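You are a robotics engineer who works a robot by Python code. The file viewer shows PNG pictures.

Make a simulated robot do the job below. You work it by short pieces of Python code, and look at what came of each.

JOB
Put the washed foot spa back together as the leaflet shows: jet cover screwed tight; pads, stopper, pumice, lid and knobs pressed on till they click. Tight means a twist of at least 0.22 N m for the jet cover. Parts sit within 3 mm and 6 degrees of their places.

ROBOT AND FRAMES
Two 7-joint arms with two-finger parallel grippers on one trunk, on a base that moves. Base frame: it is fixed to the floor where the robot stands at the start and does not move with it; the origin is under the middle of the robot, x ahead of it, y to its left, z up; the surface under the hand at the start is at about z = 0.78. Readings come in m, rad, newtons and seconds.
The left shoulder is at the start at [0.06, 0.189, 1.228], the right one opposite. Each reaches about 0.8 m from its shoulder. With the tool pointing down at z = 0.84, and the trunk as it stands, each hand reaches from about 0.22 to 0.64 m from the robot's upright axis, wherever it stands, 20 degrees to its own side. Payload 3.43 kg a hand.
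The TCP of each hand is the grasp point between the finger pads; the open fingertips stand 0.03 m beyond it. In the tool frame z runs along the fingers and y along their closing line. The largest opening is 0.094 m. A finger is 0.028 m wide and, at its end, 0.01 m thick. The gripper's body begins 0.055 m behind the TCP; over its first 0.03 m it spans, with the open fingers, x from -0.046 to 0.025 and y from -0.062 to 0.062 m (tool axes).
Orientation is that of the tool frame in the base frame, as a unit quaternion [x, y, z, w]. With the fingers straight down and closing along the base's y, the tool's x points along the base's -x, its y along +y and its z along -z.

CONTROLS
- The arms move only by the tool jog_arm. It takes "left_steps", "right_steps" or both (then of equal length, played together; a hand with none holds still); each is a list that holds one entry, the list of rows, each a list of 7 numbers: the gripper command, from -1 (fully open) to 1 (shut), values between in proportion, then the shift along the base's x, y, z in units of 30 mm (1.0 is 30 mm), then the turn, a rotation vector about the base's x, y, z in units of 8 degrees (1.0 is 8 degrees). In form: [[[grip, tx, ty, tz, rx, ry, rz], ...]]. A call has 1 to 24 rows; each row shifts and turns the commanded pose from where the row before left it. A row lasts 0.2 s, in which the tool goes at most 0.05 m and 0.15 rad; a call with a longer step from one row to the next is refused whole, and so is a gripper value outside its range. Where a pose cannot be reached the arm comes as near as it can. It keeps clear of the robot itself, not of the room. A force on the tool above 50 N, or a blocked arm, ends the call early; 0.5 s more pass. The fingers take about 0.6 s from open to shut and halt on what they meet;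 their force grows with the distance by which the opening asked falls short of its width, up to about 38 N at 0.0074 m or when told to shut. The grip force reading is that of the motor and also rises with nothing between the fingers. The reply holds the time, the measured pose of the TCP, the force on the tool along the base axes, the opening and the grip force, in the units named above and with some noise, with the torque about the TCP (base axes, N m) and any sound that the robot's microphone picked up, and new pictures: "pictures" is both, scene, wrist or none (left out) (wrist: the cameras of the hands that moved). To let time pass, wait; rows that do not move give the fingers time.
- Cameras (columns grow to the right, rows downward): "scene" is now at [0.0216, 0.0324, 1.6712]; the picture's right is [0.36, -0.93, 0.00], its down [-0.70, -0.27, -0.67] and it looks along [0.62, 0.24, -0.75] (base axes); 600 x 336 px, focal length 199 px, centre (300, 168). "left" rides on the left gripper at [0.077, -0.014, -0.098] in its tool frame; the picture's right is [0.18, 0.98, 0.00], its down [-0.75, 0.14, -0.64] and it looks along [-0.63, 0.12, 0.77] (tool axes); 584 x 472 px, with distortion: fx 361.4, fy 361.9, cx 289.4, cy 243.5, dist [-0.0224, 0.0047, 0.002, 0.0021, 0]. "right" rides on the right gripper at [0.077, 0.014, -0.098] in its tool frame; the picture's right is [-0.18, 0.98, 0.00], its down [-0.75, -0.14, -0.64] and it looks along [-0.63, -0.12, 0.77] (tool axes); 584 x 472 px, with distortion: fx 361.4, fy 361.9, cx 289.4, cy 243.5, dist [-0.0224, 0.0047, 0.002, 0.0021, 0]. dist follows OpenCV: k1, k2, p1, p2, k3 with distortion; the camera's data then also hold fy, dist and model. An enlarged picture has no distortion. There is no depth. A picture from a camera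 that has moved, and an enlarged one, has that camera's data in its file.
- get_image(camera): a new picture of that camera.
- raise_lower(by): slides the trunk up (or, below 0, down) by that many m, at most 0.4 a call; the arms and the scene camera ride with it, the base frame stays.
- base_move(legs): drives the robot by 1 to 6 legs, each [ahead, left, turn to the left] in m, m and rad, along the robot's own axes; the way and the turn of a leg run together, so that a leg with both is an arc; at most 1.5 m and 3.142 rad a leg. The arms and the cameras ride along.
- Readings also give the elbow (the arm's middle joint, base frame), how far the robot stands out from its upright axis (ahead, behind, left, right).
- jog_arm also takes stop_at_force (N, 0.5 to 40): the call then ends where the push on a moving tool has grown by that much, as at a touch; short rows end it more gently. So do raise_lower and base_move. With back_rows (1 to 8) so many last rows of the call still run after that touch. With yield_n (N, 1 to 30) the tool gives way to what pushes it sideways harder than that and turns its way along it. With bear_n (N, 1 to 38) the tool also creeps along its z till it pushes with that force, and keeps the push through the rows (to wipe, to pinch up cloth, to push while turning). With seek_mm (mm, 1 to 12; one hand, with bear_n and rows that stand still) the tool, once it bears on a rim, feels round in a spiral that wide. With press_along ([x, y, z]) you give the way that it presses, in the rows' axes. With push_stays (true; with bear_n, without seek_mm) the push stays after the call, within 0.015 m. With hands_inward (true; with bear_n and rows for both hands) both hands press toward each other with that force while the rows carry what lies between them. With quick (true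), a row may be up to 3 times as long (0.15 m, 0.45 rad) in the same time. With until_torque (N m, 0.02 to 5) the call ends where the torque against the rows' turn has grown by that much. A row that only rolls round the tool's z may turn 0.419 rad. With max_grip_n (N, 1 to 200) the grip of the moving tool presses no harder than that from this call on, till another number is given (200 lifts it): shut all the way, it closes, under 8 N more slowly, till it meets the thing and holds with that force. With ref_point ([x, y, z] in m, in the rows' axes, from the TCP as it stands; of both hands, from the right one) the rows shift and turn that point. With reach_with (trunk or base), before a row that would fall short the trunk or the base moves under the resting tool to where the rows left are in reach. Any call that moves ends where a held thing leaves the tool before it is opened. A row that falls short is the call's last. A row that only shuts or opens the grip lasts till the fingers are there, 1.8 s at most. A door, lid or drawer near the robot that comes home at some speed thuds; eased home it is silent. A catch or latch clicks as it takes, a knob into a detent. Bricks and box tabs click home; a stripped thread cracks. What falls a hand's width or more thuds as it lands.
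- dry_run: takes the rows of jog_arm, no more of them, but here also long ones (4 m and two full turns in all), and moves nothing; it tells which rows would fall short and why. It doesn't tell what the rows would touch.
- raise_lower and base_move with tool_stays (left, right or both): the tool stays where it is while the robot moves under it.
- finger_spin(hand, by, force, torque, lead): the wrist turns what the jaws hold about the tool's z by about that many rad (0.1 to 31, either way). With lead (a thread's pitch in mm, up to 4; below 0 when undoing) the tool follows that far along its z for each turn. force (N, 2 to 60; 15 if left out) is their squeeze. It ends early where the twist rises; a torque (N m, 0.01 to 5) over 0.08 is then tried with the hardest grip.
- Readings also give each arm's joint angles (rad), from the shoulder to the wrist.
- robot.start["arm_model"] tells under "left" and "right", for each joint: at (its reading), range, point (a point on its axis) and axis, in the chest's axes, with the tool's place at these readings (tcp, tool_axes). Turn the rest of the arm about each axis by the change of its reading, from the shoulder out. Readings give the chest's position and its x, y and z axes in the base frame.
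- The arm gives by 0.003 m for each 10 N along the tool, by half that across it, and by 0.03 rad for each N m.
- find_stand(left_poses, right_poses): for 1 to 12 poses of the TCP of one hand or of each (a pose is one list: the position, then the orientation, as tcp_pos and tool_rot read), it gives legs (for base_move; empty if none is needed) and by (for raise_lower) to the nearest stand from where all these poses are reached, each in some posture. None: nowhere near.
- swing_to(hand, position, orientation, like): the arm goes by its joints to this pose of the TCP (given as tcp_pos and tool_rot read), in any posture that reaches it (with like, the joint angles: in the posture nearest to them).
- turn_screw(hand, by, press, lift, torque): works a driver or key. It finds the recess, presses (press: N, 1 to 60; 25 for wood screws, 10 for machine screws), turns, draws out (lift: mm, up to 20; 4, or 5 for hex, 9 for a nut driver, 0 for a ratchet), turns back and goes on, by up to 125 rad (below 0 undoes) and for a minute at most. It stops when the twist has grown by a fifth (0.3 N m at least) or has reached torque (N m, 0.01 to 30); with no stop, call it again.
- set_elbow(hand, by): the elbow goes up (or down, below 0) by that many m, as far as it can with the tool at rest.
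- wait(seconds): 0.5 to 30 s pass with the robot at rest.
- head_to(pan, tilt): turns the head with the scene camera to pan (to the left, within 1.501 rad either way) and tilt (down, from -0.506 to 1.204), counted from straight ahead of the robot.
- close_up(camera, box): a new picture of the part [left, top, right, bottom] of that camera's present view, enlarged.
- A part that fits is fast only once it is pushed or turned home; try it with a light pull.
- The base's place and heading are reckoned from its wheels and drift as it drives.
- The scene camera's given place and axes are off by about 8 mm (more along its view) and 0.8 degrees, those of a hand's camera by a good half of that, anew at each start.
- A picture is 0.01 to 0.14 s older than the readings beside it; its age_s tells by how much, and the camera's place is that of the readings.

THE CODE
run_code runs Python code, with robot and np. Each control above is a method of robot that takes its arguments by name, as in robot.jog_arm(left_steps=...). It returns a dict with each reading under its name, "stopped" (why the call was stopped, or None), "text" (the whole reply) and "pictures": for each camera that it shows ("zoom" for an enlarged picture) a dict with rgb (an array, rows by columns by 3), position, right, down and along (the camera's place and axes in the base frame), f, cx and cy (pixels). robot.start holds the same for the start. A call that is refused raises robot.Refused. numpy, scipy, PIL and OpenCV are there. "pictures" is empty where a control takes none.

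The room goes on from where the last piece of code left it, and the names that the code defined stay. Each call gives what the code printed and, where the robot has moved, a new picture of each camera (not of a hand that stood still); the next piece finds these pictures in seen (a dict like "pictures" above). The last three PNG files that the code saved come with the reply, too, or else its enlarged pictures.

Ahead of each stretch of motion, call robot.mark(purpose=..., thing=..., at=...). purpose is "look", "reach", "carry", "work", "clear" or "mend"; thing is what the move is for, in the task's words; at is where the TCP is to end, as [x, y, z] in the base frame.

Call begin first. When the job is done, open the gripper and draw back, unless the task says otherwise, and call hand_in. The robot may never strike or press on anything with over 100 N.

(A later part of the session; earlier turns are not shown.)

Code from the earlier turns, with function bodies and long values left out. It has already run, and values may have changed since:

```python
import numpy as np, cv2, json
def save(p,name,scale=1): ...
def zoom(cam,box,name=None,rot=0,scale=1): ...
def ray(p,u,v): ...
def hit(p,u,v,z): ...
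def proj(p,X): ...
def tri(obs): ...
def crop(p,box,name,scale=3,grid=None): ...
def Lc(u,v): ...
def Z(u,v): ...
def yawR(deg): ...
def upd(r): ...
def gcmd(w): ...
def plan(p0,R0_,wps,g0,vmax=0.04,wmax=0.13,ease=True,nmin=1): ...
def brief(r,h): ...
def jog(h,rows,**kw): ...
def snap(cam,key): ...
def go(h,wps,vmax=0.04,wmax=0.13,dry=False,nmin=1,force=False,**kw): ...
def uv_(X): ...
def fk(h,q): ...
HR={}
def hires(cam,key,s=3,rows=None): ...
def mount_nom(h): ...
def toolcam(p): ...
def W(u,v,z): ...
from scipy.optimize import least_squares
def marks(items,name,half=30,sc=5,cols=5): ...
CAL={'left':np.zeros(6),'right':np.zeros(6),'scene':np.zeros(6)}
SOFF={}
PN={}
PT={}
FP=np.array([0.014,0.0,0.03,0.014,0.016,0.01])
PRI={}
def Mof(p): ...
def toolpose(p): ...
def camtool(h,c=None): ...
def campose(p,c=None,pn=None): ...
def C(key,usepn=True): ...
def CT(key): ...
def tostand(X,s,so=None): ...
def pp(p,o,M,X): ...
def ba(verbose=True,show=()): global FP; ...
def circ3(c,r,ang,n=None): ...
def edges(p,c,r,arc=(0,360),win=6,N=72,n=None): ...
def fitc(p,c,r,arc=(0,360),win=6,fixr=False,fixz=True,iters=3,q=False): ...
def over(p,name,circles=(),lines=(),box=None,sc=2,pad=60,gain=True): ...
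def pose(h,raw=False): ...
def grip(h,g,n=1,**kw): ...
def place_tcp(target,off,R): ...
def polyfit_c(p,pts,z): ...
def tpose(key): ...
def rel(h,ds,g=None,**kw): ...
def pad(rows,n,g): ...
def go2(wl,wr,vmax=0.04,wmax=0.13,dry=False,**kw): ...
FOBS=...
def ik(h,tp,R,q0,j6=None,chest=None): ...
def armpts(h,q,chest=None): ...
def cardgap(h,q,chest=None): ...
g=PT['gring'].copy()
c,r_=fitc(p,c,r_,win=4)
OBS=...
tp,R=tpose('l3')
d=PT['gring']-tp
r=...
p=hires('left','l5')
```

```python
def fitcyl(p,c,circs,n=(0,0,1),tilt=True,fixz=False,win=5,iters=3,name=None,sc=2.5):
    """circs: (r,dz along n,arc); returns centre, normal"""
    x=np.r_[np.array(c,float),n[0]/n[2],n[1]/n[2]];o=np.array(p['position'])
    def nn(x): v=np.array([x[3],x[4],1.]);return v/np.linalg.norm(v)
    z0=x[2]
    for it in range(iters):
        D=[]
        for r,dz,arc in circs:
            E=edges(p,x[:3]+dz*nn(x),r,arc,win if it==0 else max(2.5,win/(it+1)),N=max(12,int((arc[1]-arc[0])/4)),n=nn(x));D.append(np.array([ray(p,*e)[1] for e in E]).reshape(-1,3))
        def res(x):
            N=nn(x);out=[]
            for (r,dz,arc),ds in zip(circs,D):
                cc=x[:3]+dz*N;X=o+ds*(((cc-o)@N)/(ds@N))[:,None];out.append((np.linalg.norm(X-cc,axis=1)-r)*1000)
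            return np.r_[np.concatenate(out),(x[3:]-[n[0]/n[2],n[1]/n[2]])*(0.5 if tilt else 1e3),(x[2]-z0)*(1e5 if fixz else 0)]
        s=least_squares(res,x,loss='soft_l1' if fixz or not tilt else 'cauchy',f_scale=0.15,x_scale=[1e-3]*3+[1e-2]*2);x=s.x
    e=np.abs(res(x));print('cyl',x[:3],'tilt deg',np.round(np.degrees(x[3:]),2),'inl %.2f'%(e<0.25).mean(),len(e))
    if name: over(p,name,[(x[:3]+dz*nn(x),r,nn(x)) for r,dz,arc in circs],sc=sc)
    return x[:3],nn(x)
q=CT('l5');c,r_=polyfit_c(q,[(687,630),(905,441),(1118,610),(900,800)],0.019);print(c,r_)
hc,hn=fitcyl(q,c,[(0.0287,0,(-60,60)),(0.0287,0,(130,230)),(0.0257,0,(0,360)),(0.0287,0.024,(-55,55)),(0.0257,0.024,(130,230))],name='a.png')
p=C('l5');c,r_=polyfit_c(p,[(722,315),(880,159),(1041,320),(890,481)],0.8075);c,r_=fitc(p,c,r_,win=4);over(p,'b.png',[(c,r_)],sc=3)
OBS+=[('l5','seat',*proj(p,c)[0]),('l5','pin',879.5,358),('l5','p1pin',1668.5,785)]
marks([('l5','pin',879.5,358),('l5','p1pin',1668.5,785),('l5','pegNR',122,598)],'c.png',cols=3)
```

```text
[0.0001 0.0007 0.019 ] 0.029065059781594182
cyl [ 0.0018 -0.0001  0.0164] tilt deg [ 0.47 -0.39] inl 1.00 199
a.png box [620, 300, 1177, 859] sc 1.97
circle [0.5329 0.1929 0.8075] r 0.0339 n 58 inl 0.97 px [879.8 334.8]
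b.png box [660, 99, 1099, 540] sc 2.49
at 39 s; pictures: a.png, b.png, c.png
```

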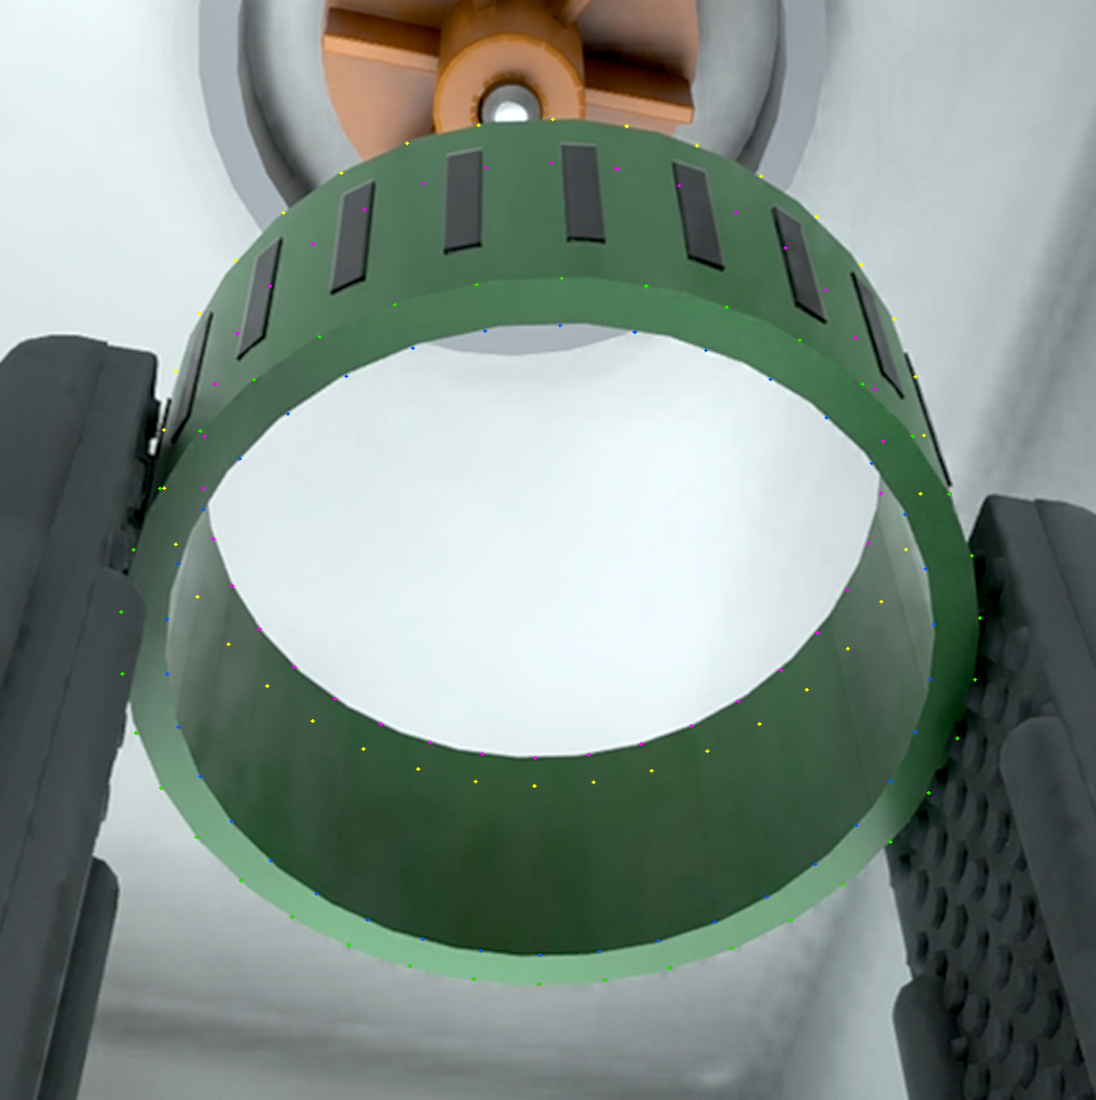

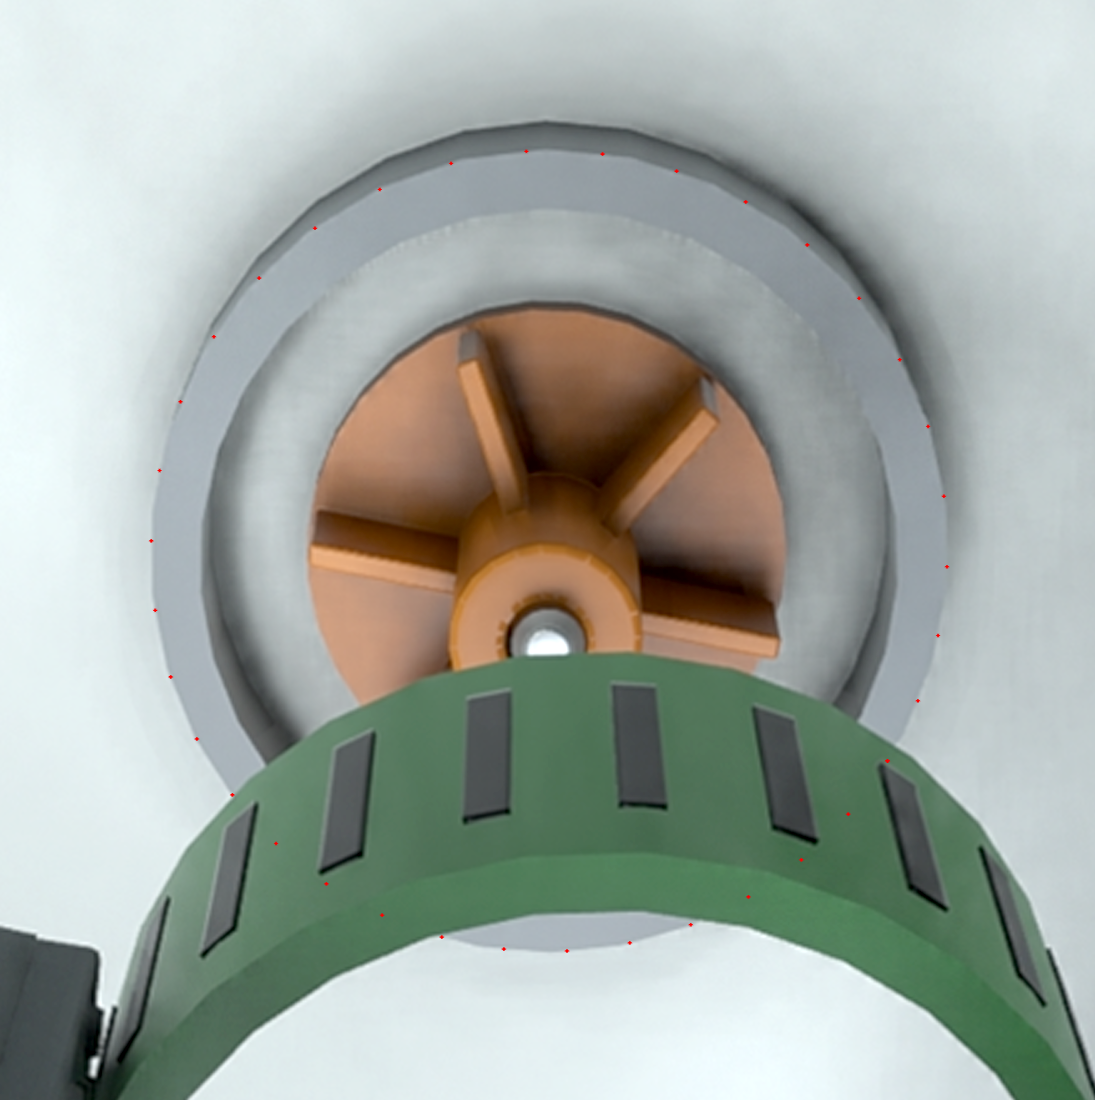

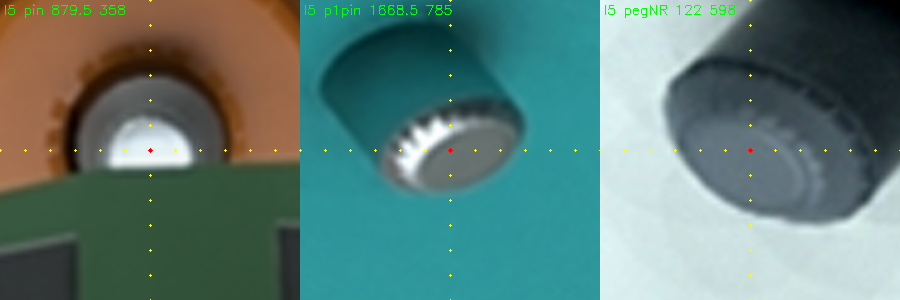

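```python
OBS[-2]=('l5','pin',879.6,359.6);OBS[-1]=('l5','p1pin',1670,786.5);OBS.append(('l5','pegNR',120,600.5))
import inspect
PSIG=[0.0007]*3+[0.0012]*3
def ba(verbose=True,show=()):
    global FP
    from scipy.sparse import lil_matrix
    cnt={}
    for k,n,u,v in OBS: cnt.setdefault(n,[]).append((k,u,v))
    names=[n for n in cnt if len(cnt[n])>1 or n in PRI];obs=[o for o in OBS if o[1] in names]
    keys=sorted({o[0] for o in obs});stands=sorted({HR[k]['stand'] for k in keys}-{1})
    for n in names:
        if n not in PT: PT[n]=tri([(C(k),u,v) for k,u,v in cnt[n]])[0] if n not in PRI else hit(C(cnt[n][0][0]),*cnt[n][0][1:],PRI[n][0][2])
    idx={};x0=[];sg=[];mu=[]
    def add(n,val,m,s): idx[n]=slice(len(x0),len(x0)+len(val));x0.extend(val);mu.extend(m);sg.extend(s)
    for h in ['left','right']: add(h,CAL[h],[0]*6,[0.004]*3+[0.006]*3)
    add('scene',CAL['scene'],[0]*6,[0.006]*3+[0.01]*3)
    add('FP',FP,[0.014,0,0.03,0.014,0.016,0.01],[0.001,0.001,0.0007,0.003,0.01,0.02])
    for k in keys: add('k'+k,PN.get(k,np.zeros(6)),[0]*6,PSIG)
    for s in stands: add('s%d'%s,SOFF.get(s,np.zeros(3)),[0]*3,[0.01,0.01,0.015])
    for n in names:
        m,s=PRI.get(n,([np.nan]*3,1));m=np.array(m,float);add('p'+n,PT[n],np.where(np.isnan(m),PT[n],m),np.where(np.isnan(m),10,s))
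    x0=np.array(x0);mu=np.array(mu);sg=np.array(sg)
    def res(x):
        cp={k:campose(HR[k],x[idx[HR[k]['cam']]],x[idx['k'+k]]) for k in keys};out=[]
        for k,n,u,v in obs:
            p=HR[k];X=x[idx['p'+n]]
            if p['stand']!=1: X=tostand(X,0,x[idx['s%d'%p['stand']]])
            out.append((pp(p,*cp[k],X)-[u,v])/0.8)
        a,b,c,d,e,f_=x[idx['FP']];ct={h:camtool(h,x[idx[h]]) for h in ['left','right']}
        for k,s,n,u,v in FOBS:
            p=HR[k];w=p['w']/2
            X={'tip':[a,s*(w+b),c],'tipb':[-a,s*(w+b),c],'sh':[d,s*(w+e),f_]}[n]
            out.append((pp(p,*ct[p['cam']],np.array(X))-[u,v])/1.2)
        return np.r_[np.concatenate(out),(x-mu)/sg]
    m=2*(len(obs)+len(FOBS));Sp=lil_matrix((m+len(x0),len(x0)),dtype=int)
    for i,(k,n,u,v) in enumerate(obs):
        for s_ in [HR[k]['cam'],'k'+k,'p'+n]+(['s%d'%HR[k]['stand']] if HR[k]['stand']!=1 else []): Sp[2*i:2*i+2,idx[s_]]=1
    for i,f in enumerate(FOBS):
        j=2*(len(obs)+i);Sp[j:j+2,idx[HR[f[0]]['cam']]]=1;Sp[j:j+2,idx['FP']]=1
    for j in range(len(x0)): Sp[m+j,j]=1
    from scipy.optimize._numdiff import approx_derivative,group_columns
    Sp=Sp.tocsr();grp=group_columns(Sp);x=x0.copy()
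    for it in range(12):
        r=res(x);J=approx_derivative(res,x,method='2-point',abs_step=1e-7,f0=r,sparsity=(Sp,grp)).toarray()
        w=np.ones(len(r));w[:m]=1/np.sqrt(1+(r[:m]/2.5)**2) if it>1 else 1
        H=J.T@(w[:,None]*J);dx=-np.linalg.solve(H,J.T@(w*r));x=x+dx
        if it>2 and np.abs(dx).max()<2e-6: break
    cov=np.sqrt(np.diag(np.linalg.inv(H)))
    for h in CAL: CAL[h]=x[idx[h]]
    FP=x[idx['FP']]
    for k in keys: PN[k]=x[idx['k'+k]]
    for st in stands: SOFF[st]=x[idx['s%d'%st]]
    for n in names: PT[n]=x[idx['p'+n]]
    r=res(x)[:m].reshape(-1,2)
    if verbose:
        for h in ['left','right']: print(h,np.round(CAL[h]*1000,2),'+-',np.round(cov[idx[h]]*1000,2))
        print('rms %.2f'%np.sqrt((r**2).mean()),'stands',SOFF)
        for o_,e in zip(obs+FOBS,r):
            if np.abs(e).max()>2.2: print(' big',o_,np.round(e,1))
        for n in names:
            if show=='all' or n in show: print(n,PT[n],np.round(cov[idx['p'+n]]*1000,1))
        last=list(HR)[-3:]
        for k in keys:
            if k in last or np.abs(PN[k][:3]).max()>0.002: print('pn',k,np.round(PN[k]*1000,1))
ba(show=('seat','pin','gring','p1pin'))
q=CT('l5');hc,hn=fitcyl(q,hc,[(0.0288,0,(-60,60)),(0.0288,0,(130,230)),(0.0258,0,(0,360)),(0.0288,0.024,(-55,55)),(0.0258,0.024,(130,230))])
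tp,R=tpose('l5');bot=tp+R@(hc+0.024*hn);d=PT['seat']-bot;print(bot,d)
r=rel('left',[[d[0]*0.5,d[1]*0.5,(d[2]+0.004)*0.3],[d[0]*0.5,d[1]*0.5,(d[2]+0.004)*0.35],[0,0,(d[2]+0.004)*0.23],[0,0,(d[2]+0.004)*0.12]])
p=hires('left','l6');crop(p,(560,200,1260,860),'a.png',1)
```

```text
left [ 6.05 -4.6  -3.46  6.13  1.29  2.2 ] +- [0.45 0.32 0.83 1.82 2.6  1.31]
right [-5.17 -1.41  2.7   0.4  -3.13  1.74] +- [0.42 0.31 0.82 1.93 2.41 1.31]
rms 0.35 stands {}
p1pin [0.8125 0.1763 0.7954] [1.  0.5 1.2]
pin [0.5334 0.1939 0.8228] [0.5 0.3 1.3]
seat [0.5335 0.194  0.8089] [0.5 0.4 1.3]
gring [0.4785 0.7882 0.8034] [0.6 0.7 1.4]
pn l3 [ 0.3  0.1 -0.1  0.1 -0.  -0.3]
pn l5 [ 0.8  0.4 -0.2  0.2 -0.   0.2]
cyl [ 0.0016 -0.0001  0.0166] tilt deg [ 0.59 -0.35] inl 1.00 199
[0.5356 0.1948 0.8974] [-0.0021 -0.0008 -0.0885]
[40.5] left p=[0.5325 0.191  0.8548] ypr=[-73.8  -0.1  -0.1] F=[-0.4, -0.7, -0.2] T=[0.01, 0.02, -0.01] w=0.0568 ff=14.4 stop=None left joints allow a turn about the tool's z of: [2.269, -3.665]
at 41 s; pictures: scene, left, a.png
```

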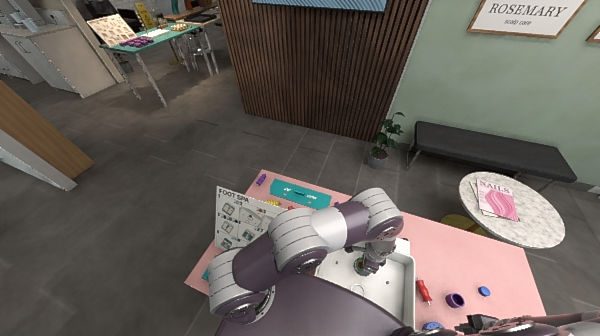

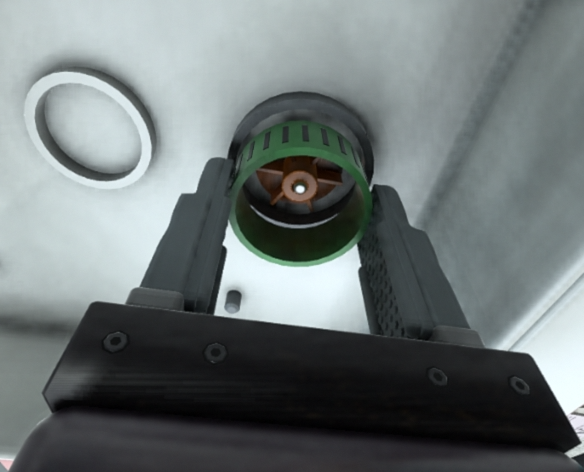

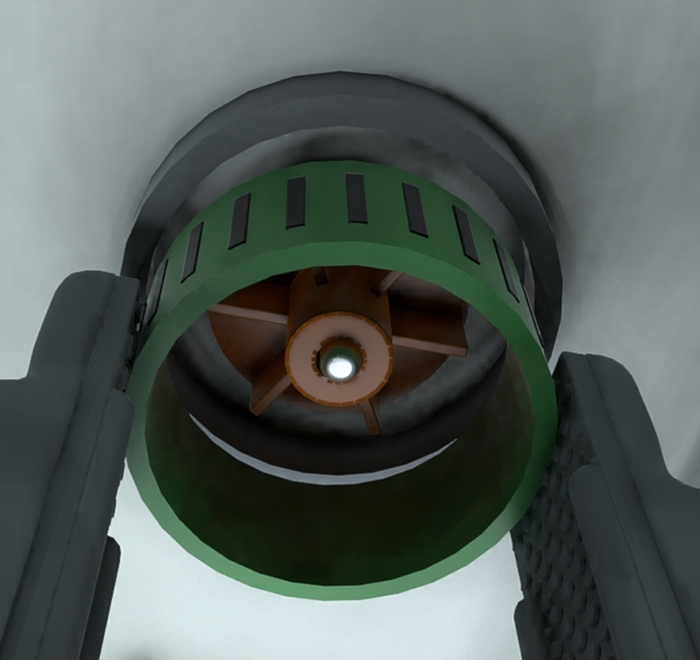

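```python
for k in ['r4','r5','l5']:
    fitc(C(k),PT['seat'],0.0295,win=3,arc=(0,360));fitc(C(k),PT['seat'],0.0338,win=3,arc=(0,360))
q=CT('l6');tp,R=toolpose(HR['l6']);c0=R.T@(PT['seat']-tp);print(c0)
sc_,sn_=fitcyl(q,c0,[(0.0338,0,(-95,95)),(0.0294,0,(-40,40)),(0.0294,0,(150,210)),(0.0338,0.010,(-45,45))],tilt=False,win=8,name='a.png')
hc,hn=fitcyl(q,hc,[(0.0288,0,(-60,60)),(0.0288,0,(130,230)),(0.0258,0,(0,360)),(0.0288,0.024,(-55,55)),(0.0258,0.024,(130,230))])
print('ring bottom',hc+0.024*hn,'seat',sc_)
OBS+=[('l6','seat',*proj(q,sc_)[0]),('l6','pin',899.8,567.5)]
marks([('l6','pin',899.8,567.5),('l6','pegFR',694,912)],'c.png',cols=2)
```

```text
circle [0.5336 0.1939 0.8089] r 0.0295 n 58 inl 0.86 px [865.1 306.3]
circle [0.5337 0.194  0.8089] r 0.0338 n 60 inl 0.88 px [865.4 306.7]
circle [0.5334 0.194  0.8089] r 0.0295 n 48 inl 0.94 px [865.2 445.8]
circle [0.5334 0.194  0.8089] r 0.0337 n 53 inl 0.96 px [865.1 445.8]
circle [0.5335 0.194  0.8089] r 0.0295 n 51 inl 0.88 px [879.6 334.9]
circle [0.5335 0.194  0.8089] r 0.0337 n 58 inl 0.98 px [879.8 334.8]
[0.0042 0.0006 0.0465]
cyl [0.0034 0.0001 0.0467] tilt deg [-0. -0.] inl 0.96 101
a.png box [617, 210, 1182, 754] sc 2.02
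cyl [ 0.0016 -0.0001  0.0166] tilt deg [ 0.62 -0.41] inl 1.00 199
ring bottom [ 0.0018 -0.0002  0.0406] seat [0.0034 0.0001 0.0467]
at 41 s; pictures: a.png, c.png
```

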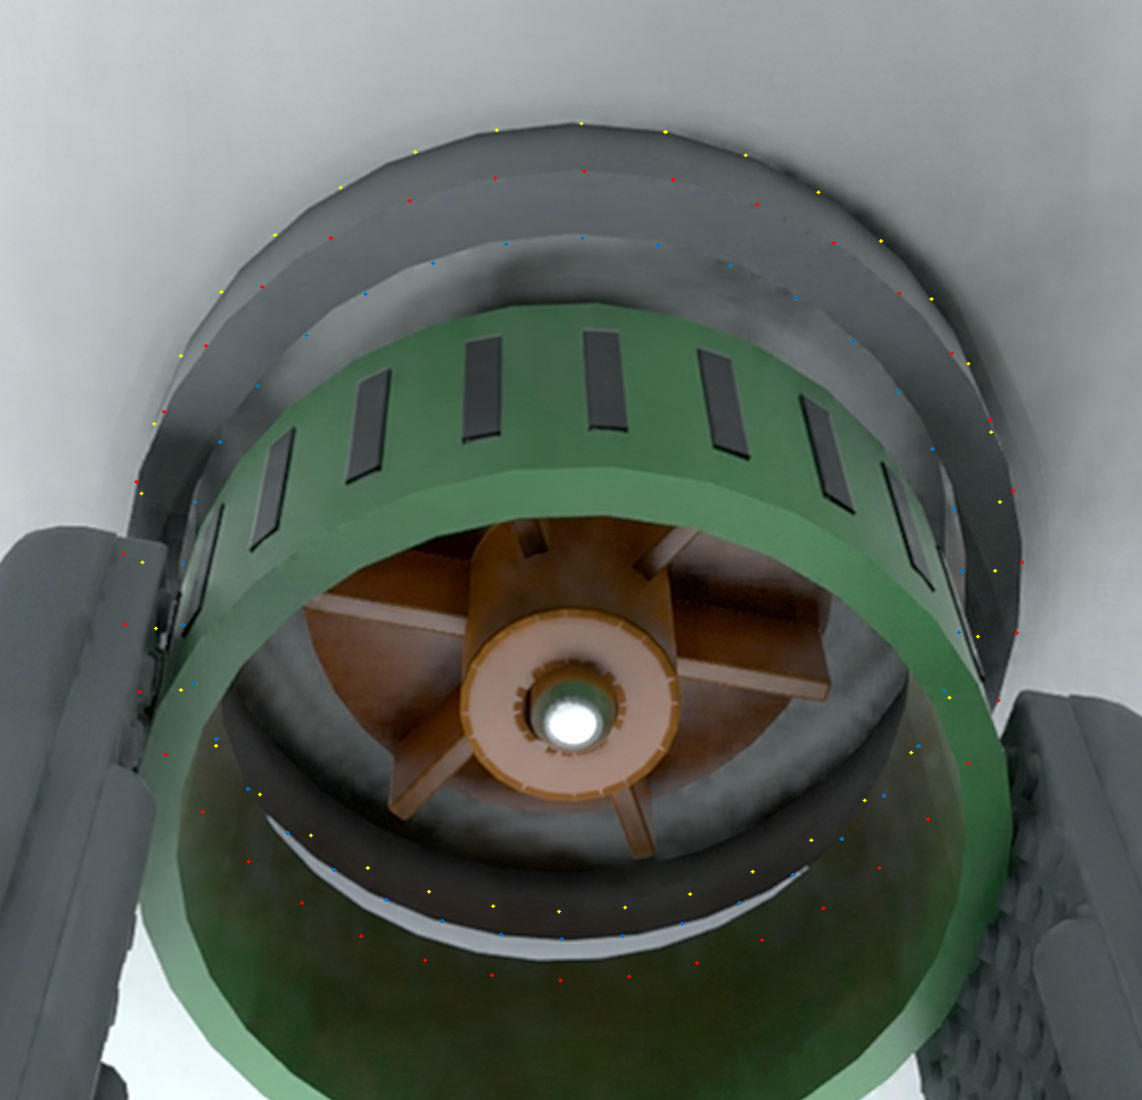

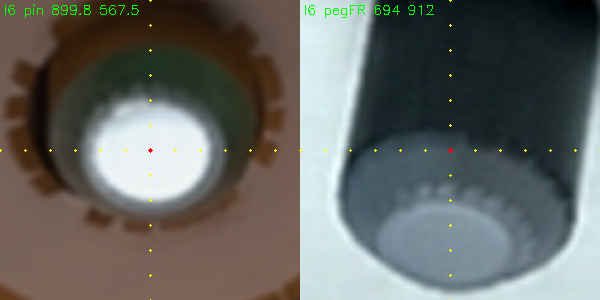

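```python
OBS[-1]=('l6','pin',900,568.4);OBS.append(('l6','pegFR',692.8,931))
d=R@np.array([0.0017,0.0003,0])
r=rel('left',[[d[0],d[1],-0.002],[0,0,-0.002],[0,0,-0.002],[0,0,-0.003],[0,0,-0.004],[0,0,-0.002],[0,0,-0.002],[0,0,-0.002],[0,0,-0.002]],stop_at_force=7)
p=hires('left','l7');crop(p,(560,200,1260,860),'a.png',1);print(toolpose(p)[0]-tp)
```

```text
[42.9] left p=[0.5331 0.1934 0.841 ] ypr=[-73.7   0.2   0. ] F=[-1.1, 0.3, 0.0] T=[-0.01, 0.06, 0.0] w=0.0568 ff=14.6 stop=stopped in row 9 (left hand): the force on the tool changed by as much as was asked; the commanded pose now lies on the row's line, as far along as the tool got left joints allow a turn about the tool's z of: [2.269, -3.665] | stopped in row 9 (left hand): the force on the tool changed by as much as was asked; the commanded pose now lies on the row's line, as far along as the tool got
[-0.0017  0.0035 -0.0145]
at 43 s; pictures: scene, left, a.png
```

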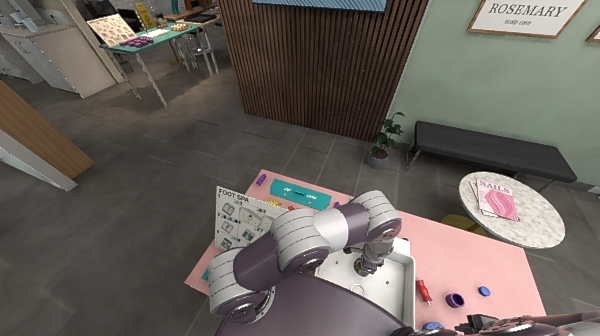

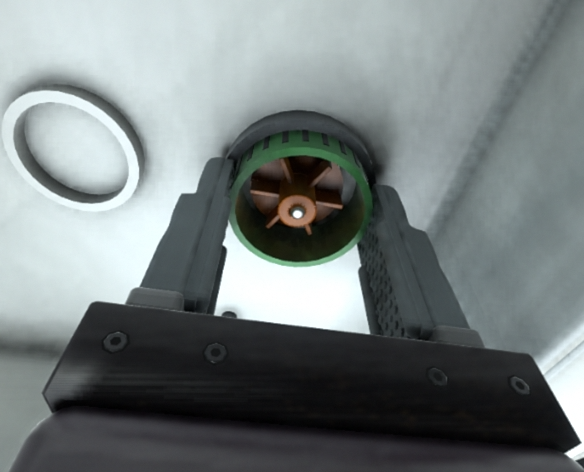

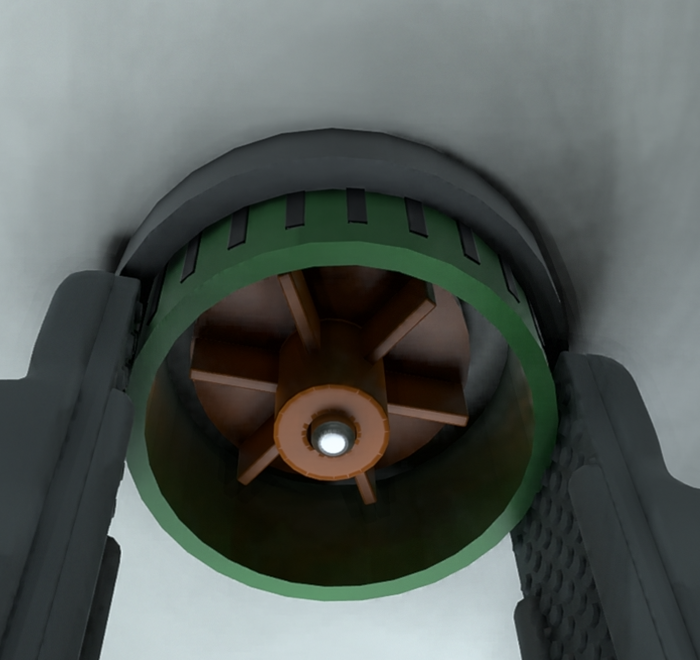

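```python
OBS+=[('l7','pin',892.5,641.5)]
p=C('r7')
holes=[(820,121),(893.5,147),(942.5,208),(954,283),(930,350),(879,394),(814.5,408),(750.5,388),(701,339),(679,269),(693,195),(745,139)]
for z in (0.81,0.815,0.82):
    c,r_=polyfit_c(p,holes,z);c2,r2=fitc(p,c,r_*1.285,arc=(0,360),win=8);print(z,c,r_)
    cb,rb=polyfit_c(p,[(820,43),(735,66),(915,78)],0.7795); print('  bottom edge', np.linalg.norm(hit(p,820,43,0.7795)[:2]-c2[:2]))
c,r_=polyfit_c(p,holes,0.815);c2,r2=fitc(p,c,r_*1.285,win=8)
over(p,'a.png',[(c2,r2),([c2[0],c2[1],0.7795],r2)],sc=3)
for z in (0.825,0.83):
    A=[hit(p,*uv,z) for uv in [(738,213),(793,187),(888,373),(838,401)]];print(z,np.mean(A,0),[round(float(np.linalg.norm(A[i]-A[i-1])),4) for i in range(4)],np.degrees(np.arctan2(*((A[2]+A[3]-A[0]-A[1])[1::-1]))))
p=C('r1');c,r_=polyfit_c(p,[(1722,350),(1680,305),(1615,441),(1570,420),(1695,405)],0.80);print('pumice',c,uv_(c),r_)
```

```text
circle [ 0.4865 -0.1005  0.81  ] r 0.0390 n 72 inl 1.00 px [817.1 273.3]
0.81 [ 0.4864 -0.1     0.81  ] 0.030357619761841283
  bottom edge 0.039076060441993354
circle [ 0.4867 -0.1021  0.815 ] r 0.0382 n 72 inl 1.00 px [817.1 273.3]
0.815 [ 0.4866 -0.1015  0.815 ] 0.029743568103372763
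  bottom edge 0.037524172855962296
circle [ 0.4869 -0.1036  0.82  ] r 0.0374 n 72 inl 1.00 px [817.1 273.4]
0.82 [ 0.4868 -0.1031  0.82  ] 0.02912951644489555
  bottom edge 0.03597342532477396
circle [ 0.4867 -0.1021  0.815 ] r 0.0382 n 72 inl 1.00 px [817.1 273.3]
a.png box [578, 0, 1054, 499] sc 2.20
0.825 [ 0.486  -0.1002  0.825 ] [0.0436, 0.0122, 0.0421, 0.0128] 131.43074807180818
0.83 [ 0.4862 -0.1018  0.83  ] [0.0426, 0.0119, 0.0412, 0.0125] 131.43074807180824
pumice [0.5812 0.4417 0.8   ] [0.6809 0.2632 0.8   ] 0.023721066785172277
at 43 s; pictures: a.png
```

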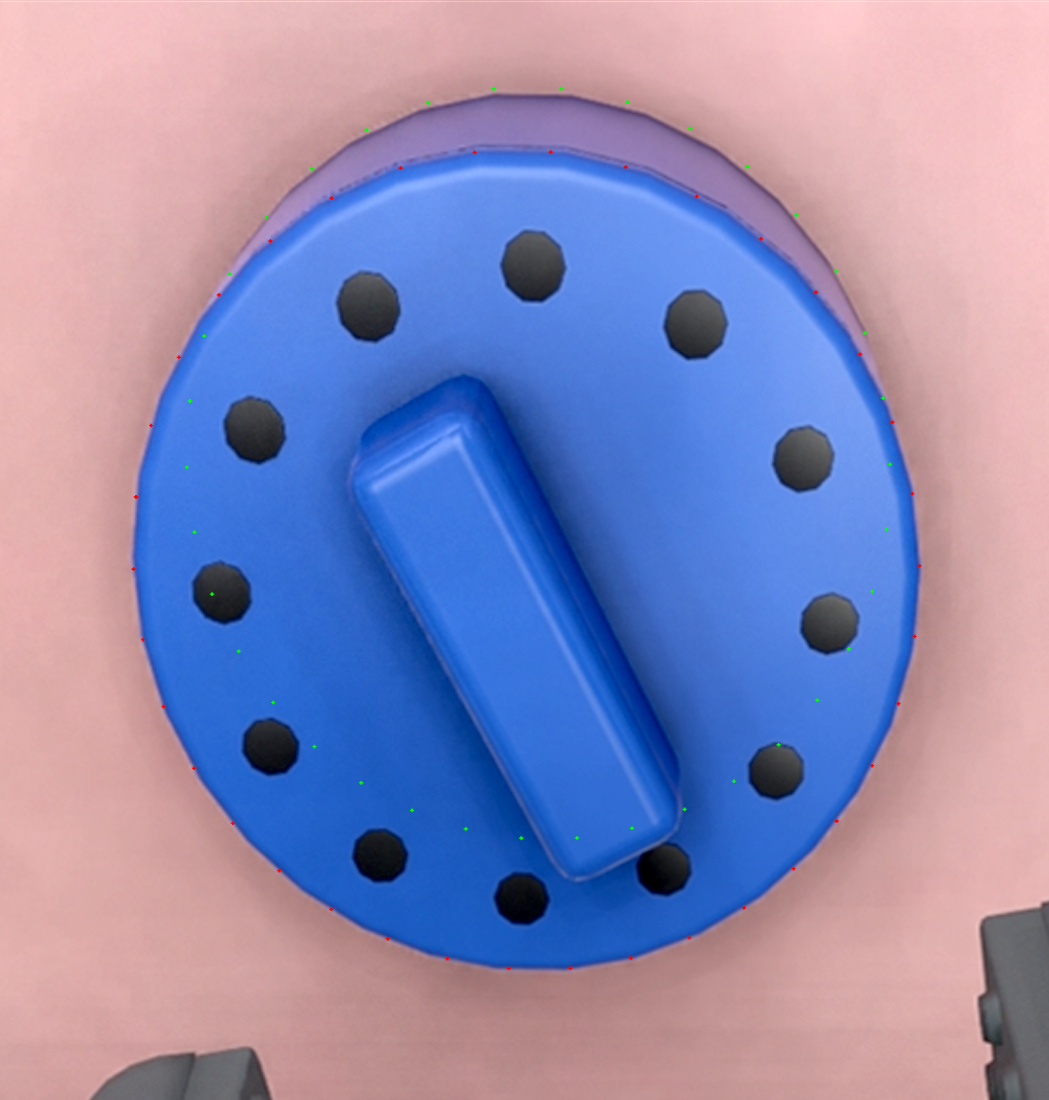

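```python
robot.mark(purpose='clear',thing='green ring',at=[0.534,0.194,0.94])
r=grip('left',gcmd(0.07))
wl=[([0.534,0.194,0.93],None,None),(W(0.62,0.06,0.975),None,None),(W(0.695,0.13,0.975),None,None),(W(0.69,0.263,0.96),yawR(-74),gcmd(0.07))]
wr=[([0.4865,-0.1005,0.90],yawR(131.4),gcmd(0.036)),([0.4865,-0.1005,0.8435],yawR(131.4),None)]
robot.mark(purpose='reach',thing='jet cover (right hand), pumice (left hand)',at=[0.4865,-0.1005,0.8435])
r=go2(wl,wr,vmax=0.035)
print(r['left_joint angles'],r['right_joint angles'])
p=hires('left','l8');save(p,'a.png');p=hires('right','r8');save(p,'b.png')
```

```text
[43.4] left p=[0.5329 0.1931 0.8412] ypr=[-73.7   0.   -0.3] F=[0.0, 0.7, 0.1] T=[0.02, 0.01, 0.0] w=0.07 ff=0.1 stop=None left joints allow a turn about the tool's z of: [2.269, -3.665]
[47.1] left p=[0.5899 0.4466 0.9581] ypr=[-74.3  -0.1   0.2] F=[0.1, -0.3, -0.5] T=[-0.02, -0.02, 0.02] w=0.07 ff=0.0 stop=None left joints allow a turn about the tool's z of: [1.571, -4.363] | right joints allow a turn about the tool's z of: [6.283, -2.793]
[47.1] right p=[ 0.486  -0.0995  0.8451] ypr=[131.3   0.    0.1] F=[-1.4, -0.3, -0.2] T=[-0.02, -0.02, 0.03] w=0.0361 ff=0.1 stop=None left joints allow a turn about the tool's z of: [1.571, -4.363] | right joints allow a turn about the tool's z of: [6.283, -2.793]
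[-0.192, 0.66, 0.408, 1.648, 0.003, 0.421, -1.4] [0.955, 0.417, 1.232, 1.569, 0.021, -0.079, -2.978]
at 47 s; pictures: scene, right, left, a.png, b.png
```

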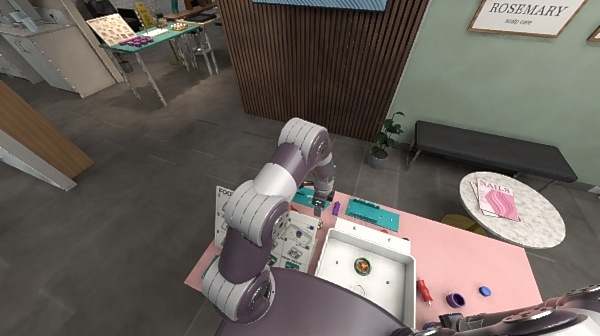

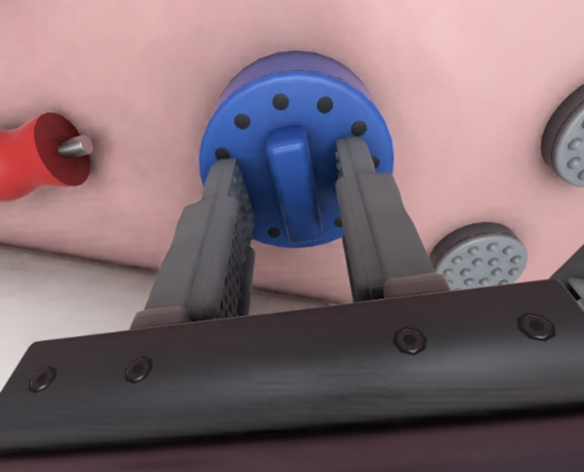

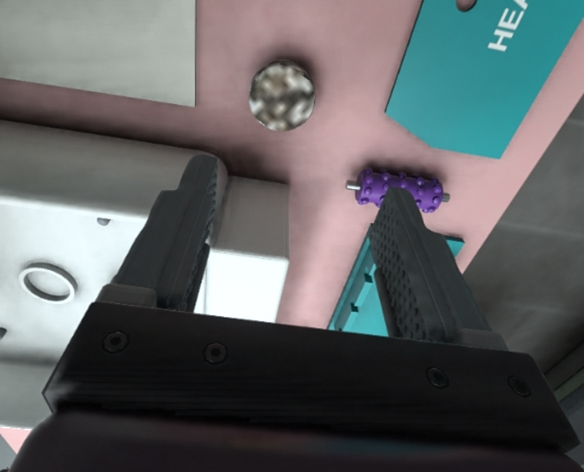

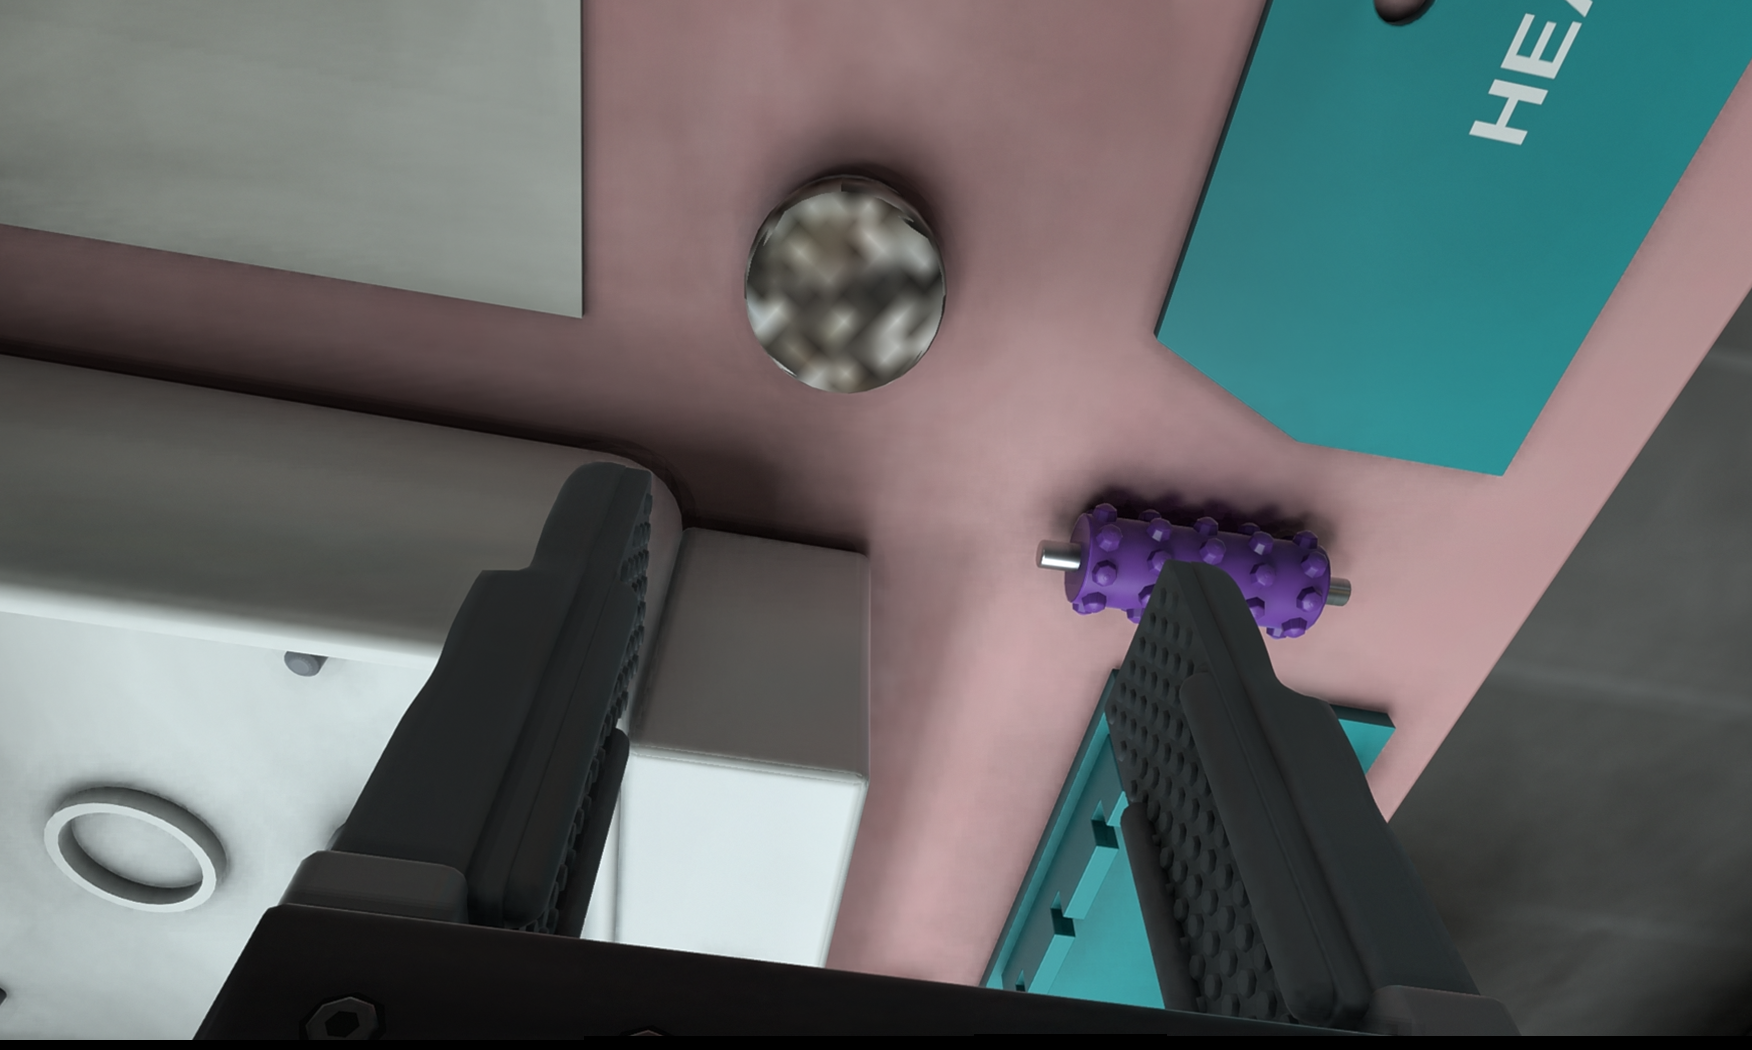

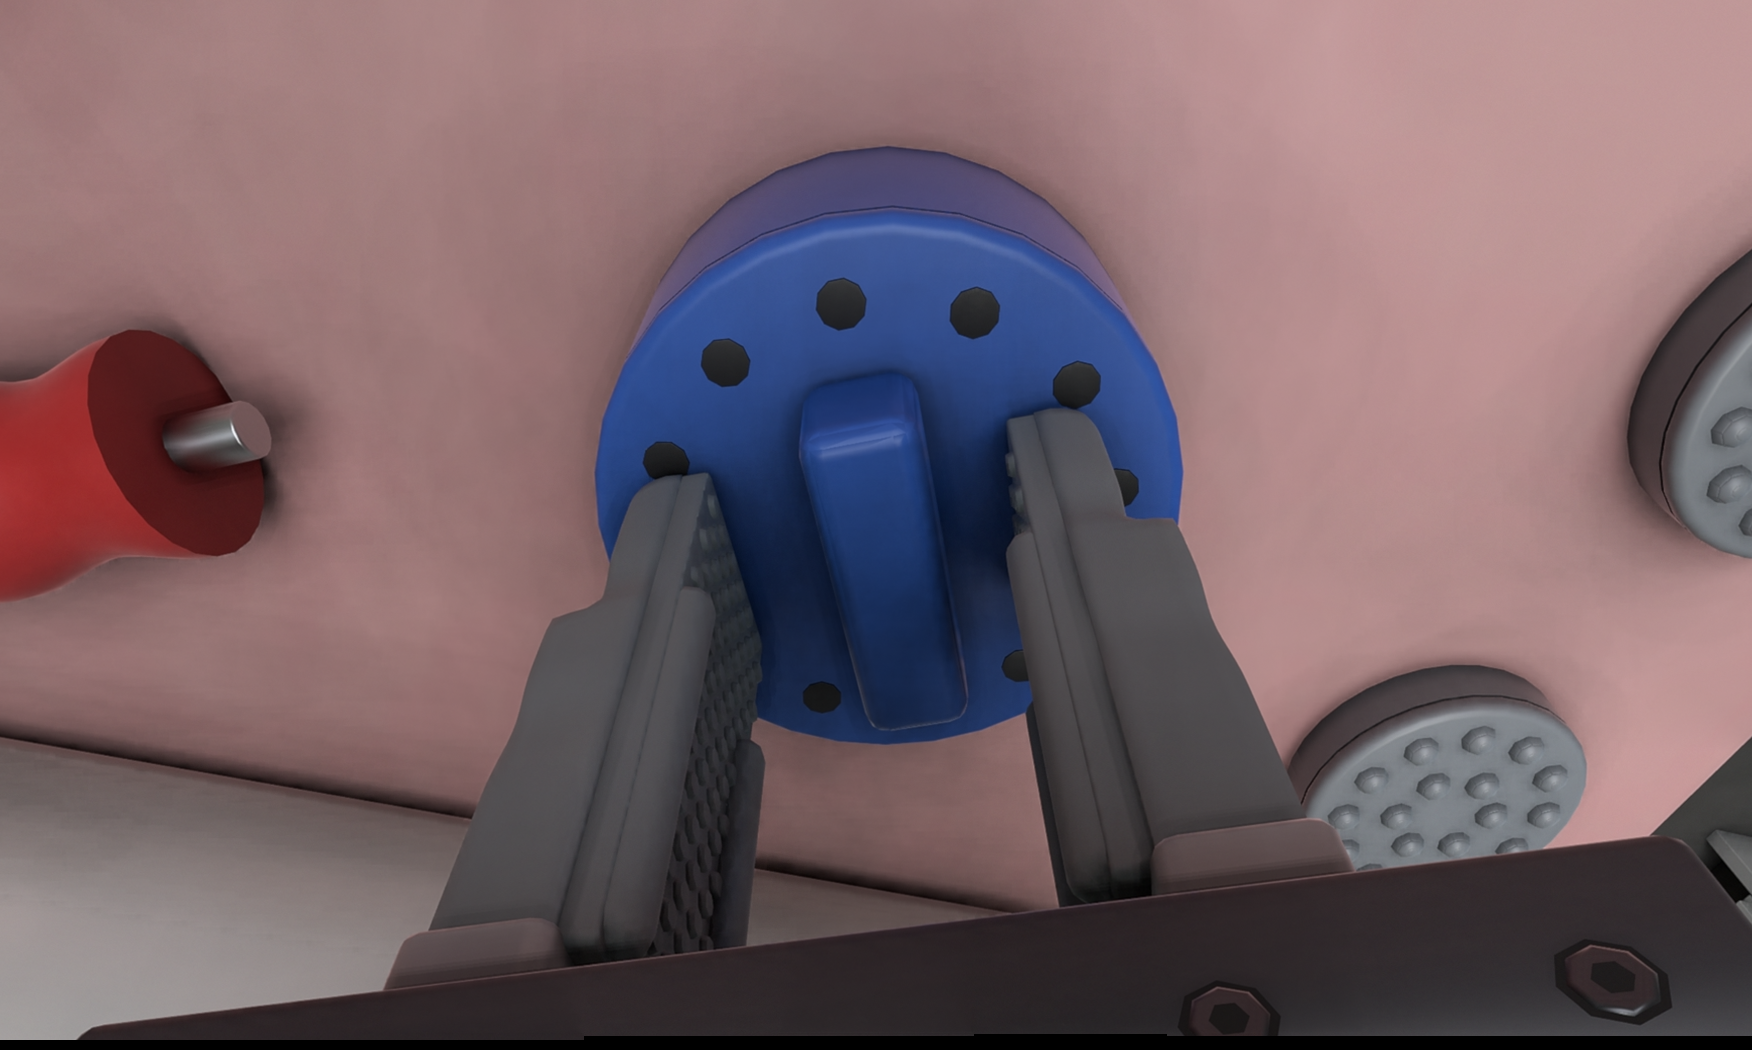

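```python
def blob(key,u,v,rad,dark=True):
    img=HR[key]['rgb'].astype(np.float32);x0,y0=int(round(u))-rad,int(round(v))-rad;t=img[y0:y0+2*rad+1,x0:x0+2*rad+1]
    c=t[rad-2:rad+3,rad-2:rad+3].reshape(-1,3).mean(0);bg=np.median(np.r_[t[0],t[-1],t[:,0],t[:,-1]],0)
    a=((t-bg)@(c-bg))/((c-bg)@(c-bg));m=(a>0.5).astype(np.uint8);n,lab=cv2.connectedComponents(m);m=lab==lab[rad,rad];yy,xx=np.nonzero(m)
    return x0+xx.mean(),y0+yy.mean()
for n,a,b in [('ch11',(745,139),(841,304)),('ch0',(820,121),(974.5,313)),('ch1',(893.5,147),(1077,384)),('ch10',(693,195),(725.5,362.5)),('ch6',(814.5,408),(821.5,697))]:
    OBS+=[('r7',n,*a),('r8',n,*b)]
OBS+=[('r7','rax',455,335),('r8','rax',251,430),('l8','pegFL',301,666)]
ba(show=('ch0','ch6','ch10','rax'))
q=CT('r8');tp,R=tpose('r8');z=(R.T@(PT['ch0']-tp))[2]
c,r_=polyfit_c(q,[(841,304),(974.5,313),(1077,384),(725.5,362.5),(821.5,697)],z);print(c,r_)
c2,r2=fitc(q,c+[0,0,0.001],0.039,win=6)
A=[hit(q,*uv,z-0.014) for uv in [(803,450),(922,432),(967,712),(872,730)]];print(np.mean(A,0),np.degrees(np.arctan2(*((A[0]+A[1]-A[2]-A[3])[1::-1]))))
```

```text
left [ 6.27 -4.48 -3.74  6.94  1.14  2.67] +- [0.42 0.29 0.82 1.67 2.3  1.12]
right [-4.97 -1.45  2.45  0.11 -3.35  1.54] +- [0.4  0.29 0.81 1.81 2.21 1.22]
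rms 0.34 stands {}
ch0 [ 0.4917 -0.1293  0.8114] [0.6 0.7 2.1]
ch10 [ 0.5143 -0.1092  0.8119] [0.5 0.9 2.2]
ch6 [ 0.4792 -0.0703  0.8118] [0.6 1.1 1.9]
rax [ 0.5668 -0.0581  0.7933] [0.8 1.3 2.3]
pn l7 [ 1.4  0.1  0.4  0.  -0.1 -0. ]
pn l8 [-0.3 -0.   0.1 -0.1  0.2 -0.1]
pn r8 [ 0.9 -0.7  0.1 -0.  -0.3 -0.3]
[-0.0006  0.0019  0.0332] 0.03036741712497114
circle [-0.0002  0.0018  0.0342] r 0.0392 n 57 inl 0.98 px [887.9 523.6]
[-0.0019  0.002   0.0192] 0.05239300319094229
at 47 s; pictures: none, as the robot has not moved
```

```python
d=R@np.array([-0.0006,0.0018,0.0012])
r=rel('right',[d],g=gcmd(0.026))
r=grip('right',1.0,max_grip_n=200)
robot.mark(purpose='carry',thing='jet cover',at=[0.5335,0.194,0.865])
wps=[([0.487,-0.101,0.93],yawR(131.4)),([0.515,-0.06,0.99],yawR(140)),([0.55,0.10,0.99],yawR(178)),([0.5335,0.194,0.975],yawR(195))]
go('right',wps,dry=True)
r=go('right',wps)
print(r['right_joint angles'])
p=hires('right','r9');save(p,'a.png')
```

```text
[48.0] right p=[ 0.4837 -0.1007  0.8421] ypr=[131.5  -0.1   0.3] F=[-1.6, -1.2, -0.3] T=[-0.01, 0.03, 0.0] w=0.0262 ff=0.0 stop=None right joints allow a turn about the tool's z of: [6.283, -2.793]
[48.6] right p=[ 0.484  -0.1004  0.8438] ypr=[131.3  -0.1   0.2] F=[0.0, -0.5, 2.8] T=[0.01, -0.02, 0.04] w=0.013 ff=38.0 stop=None right joints allow a turn about the tool's z of: [6.283, -2.793]
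13 every row is in reach
[51.8] right p=[0.5312 0.1937 0.9768] ypr=[-164.7    0.2   -0.1] F=[0.1, -0.4, -0.8] T=[0.0, -0.01, 0.0] w=0.013 ff=38.1 stop=None right joints allow a turn about the tool's z of: [6.109, -0.349]
[-0.281, 0.12, 0.92, 1.861, -0.002, 0.237, -2.833]
at 52 s; pictures: scene, right, a.png
```

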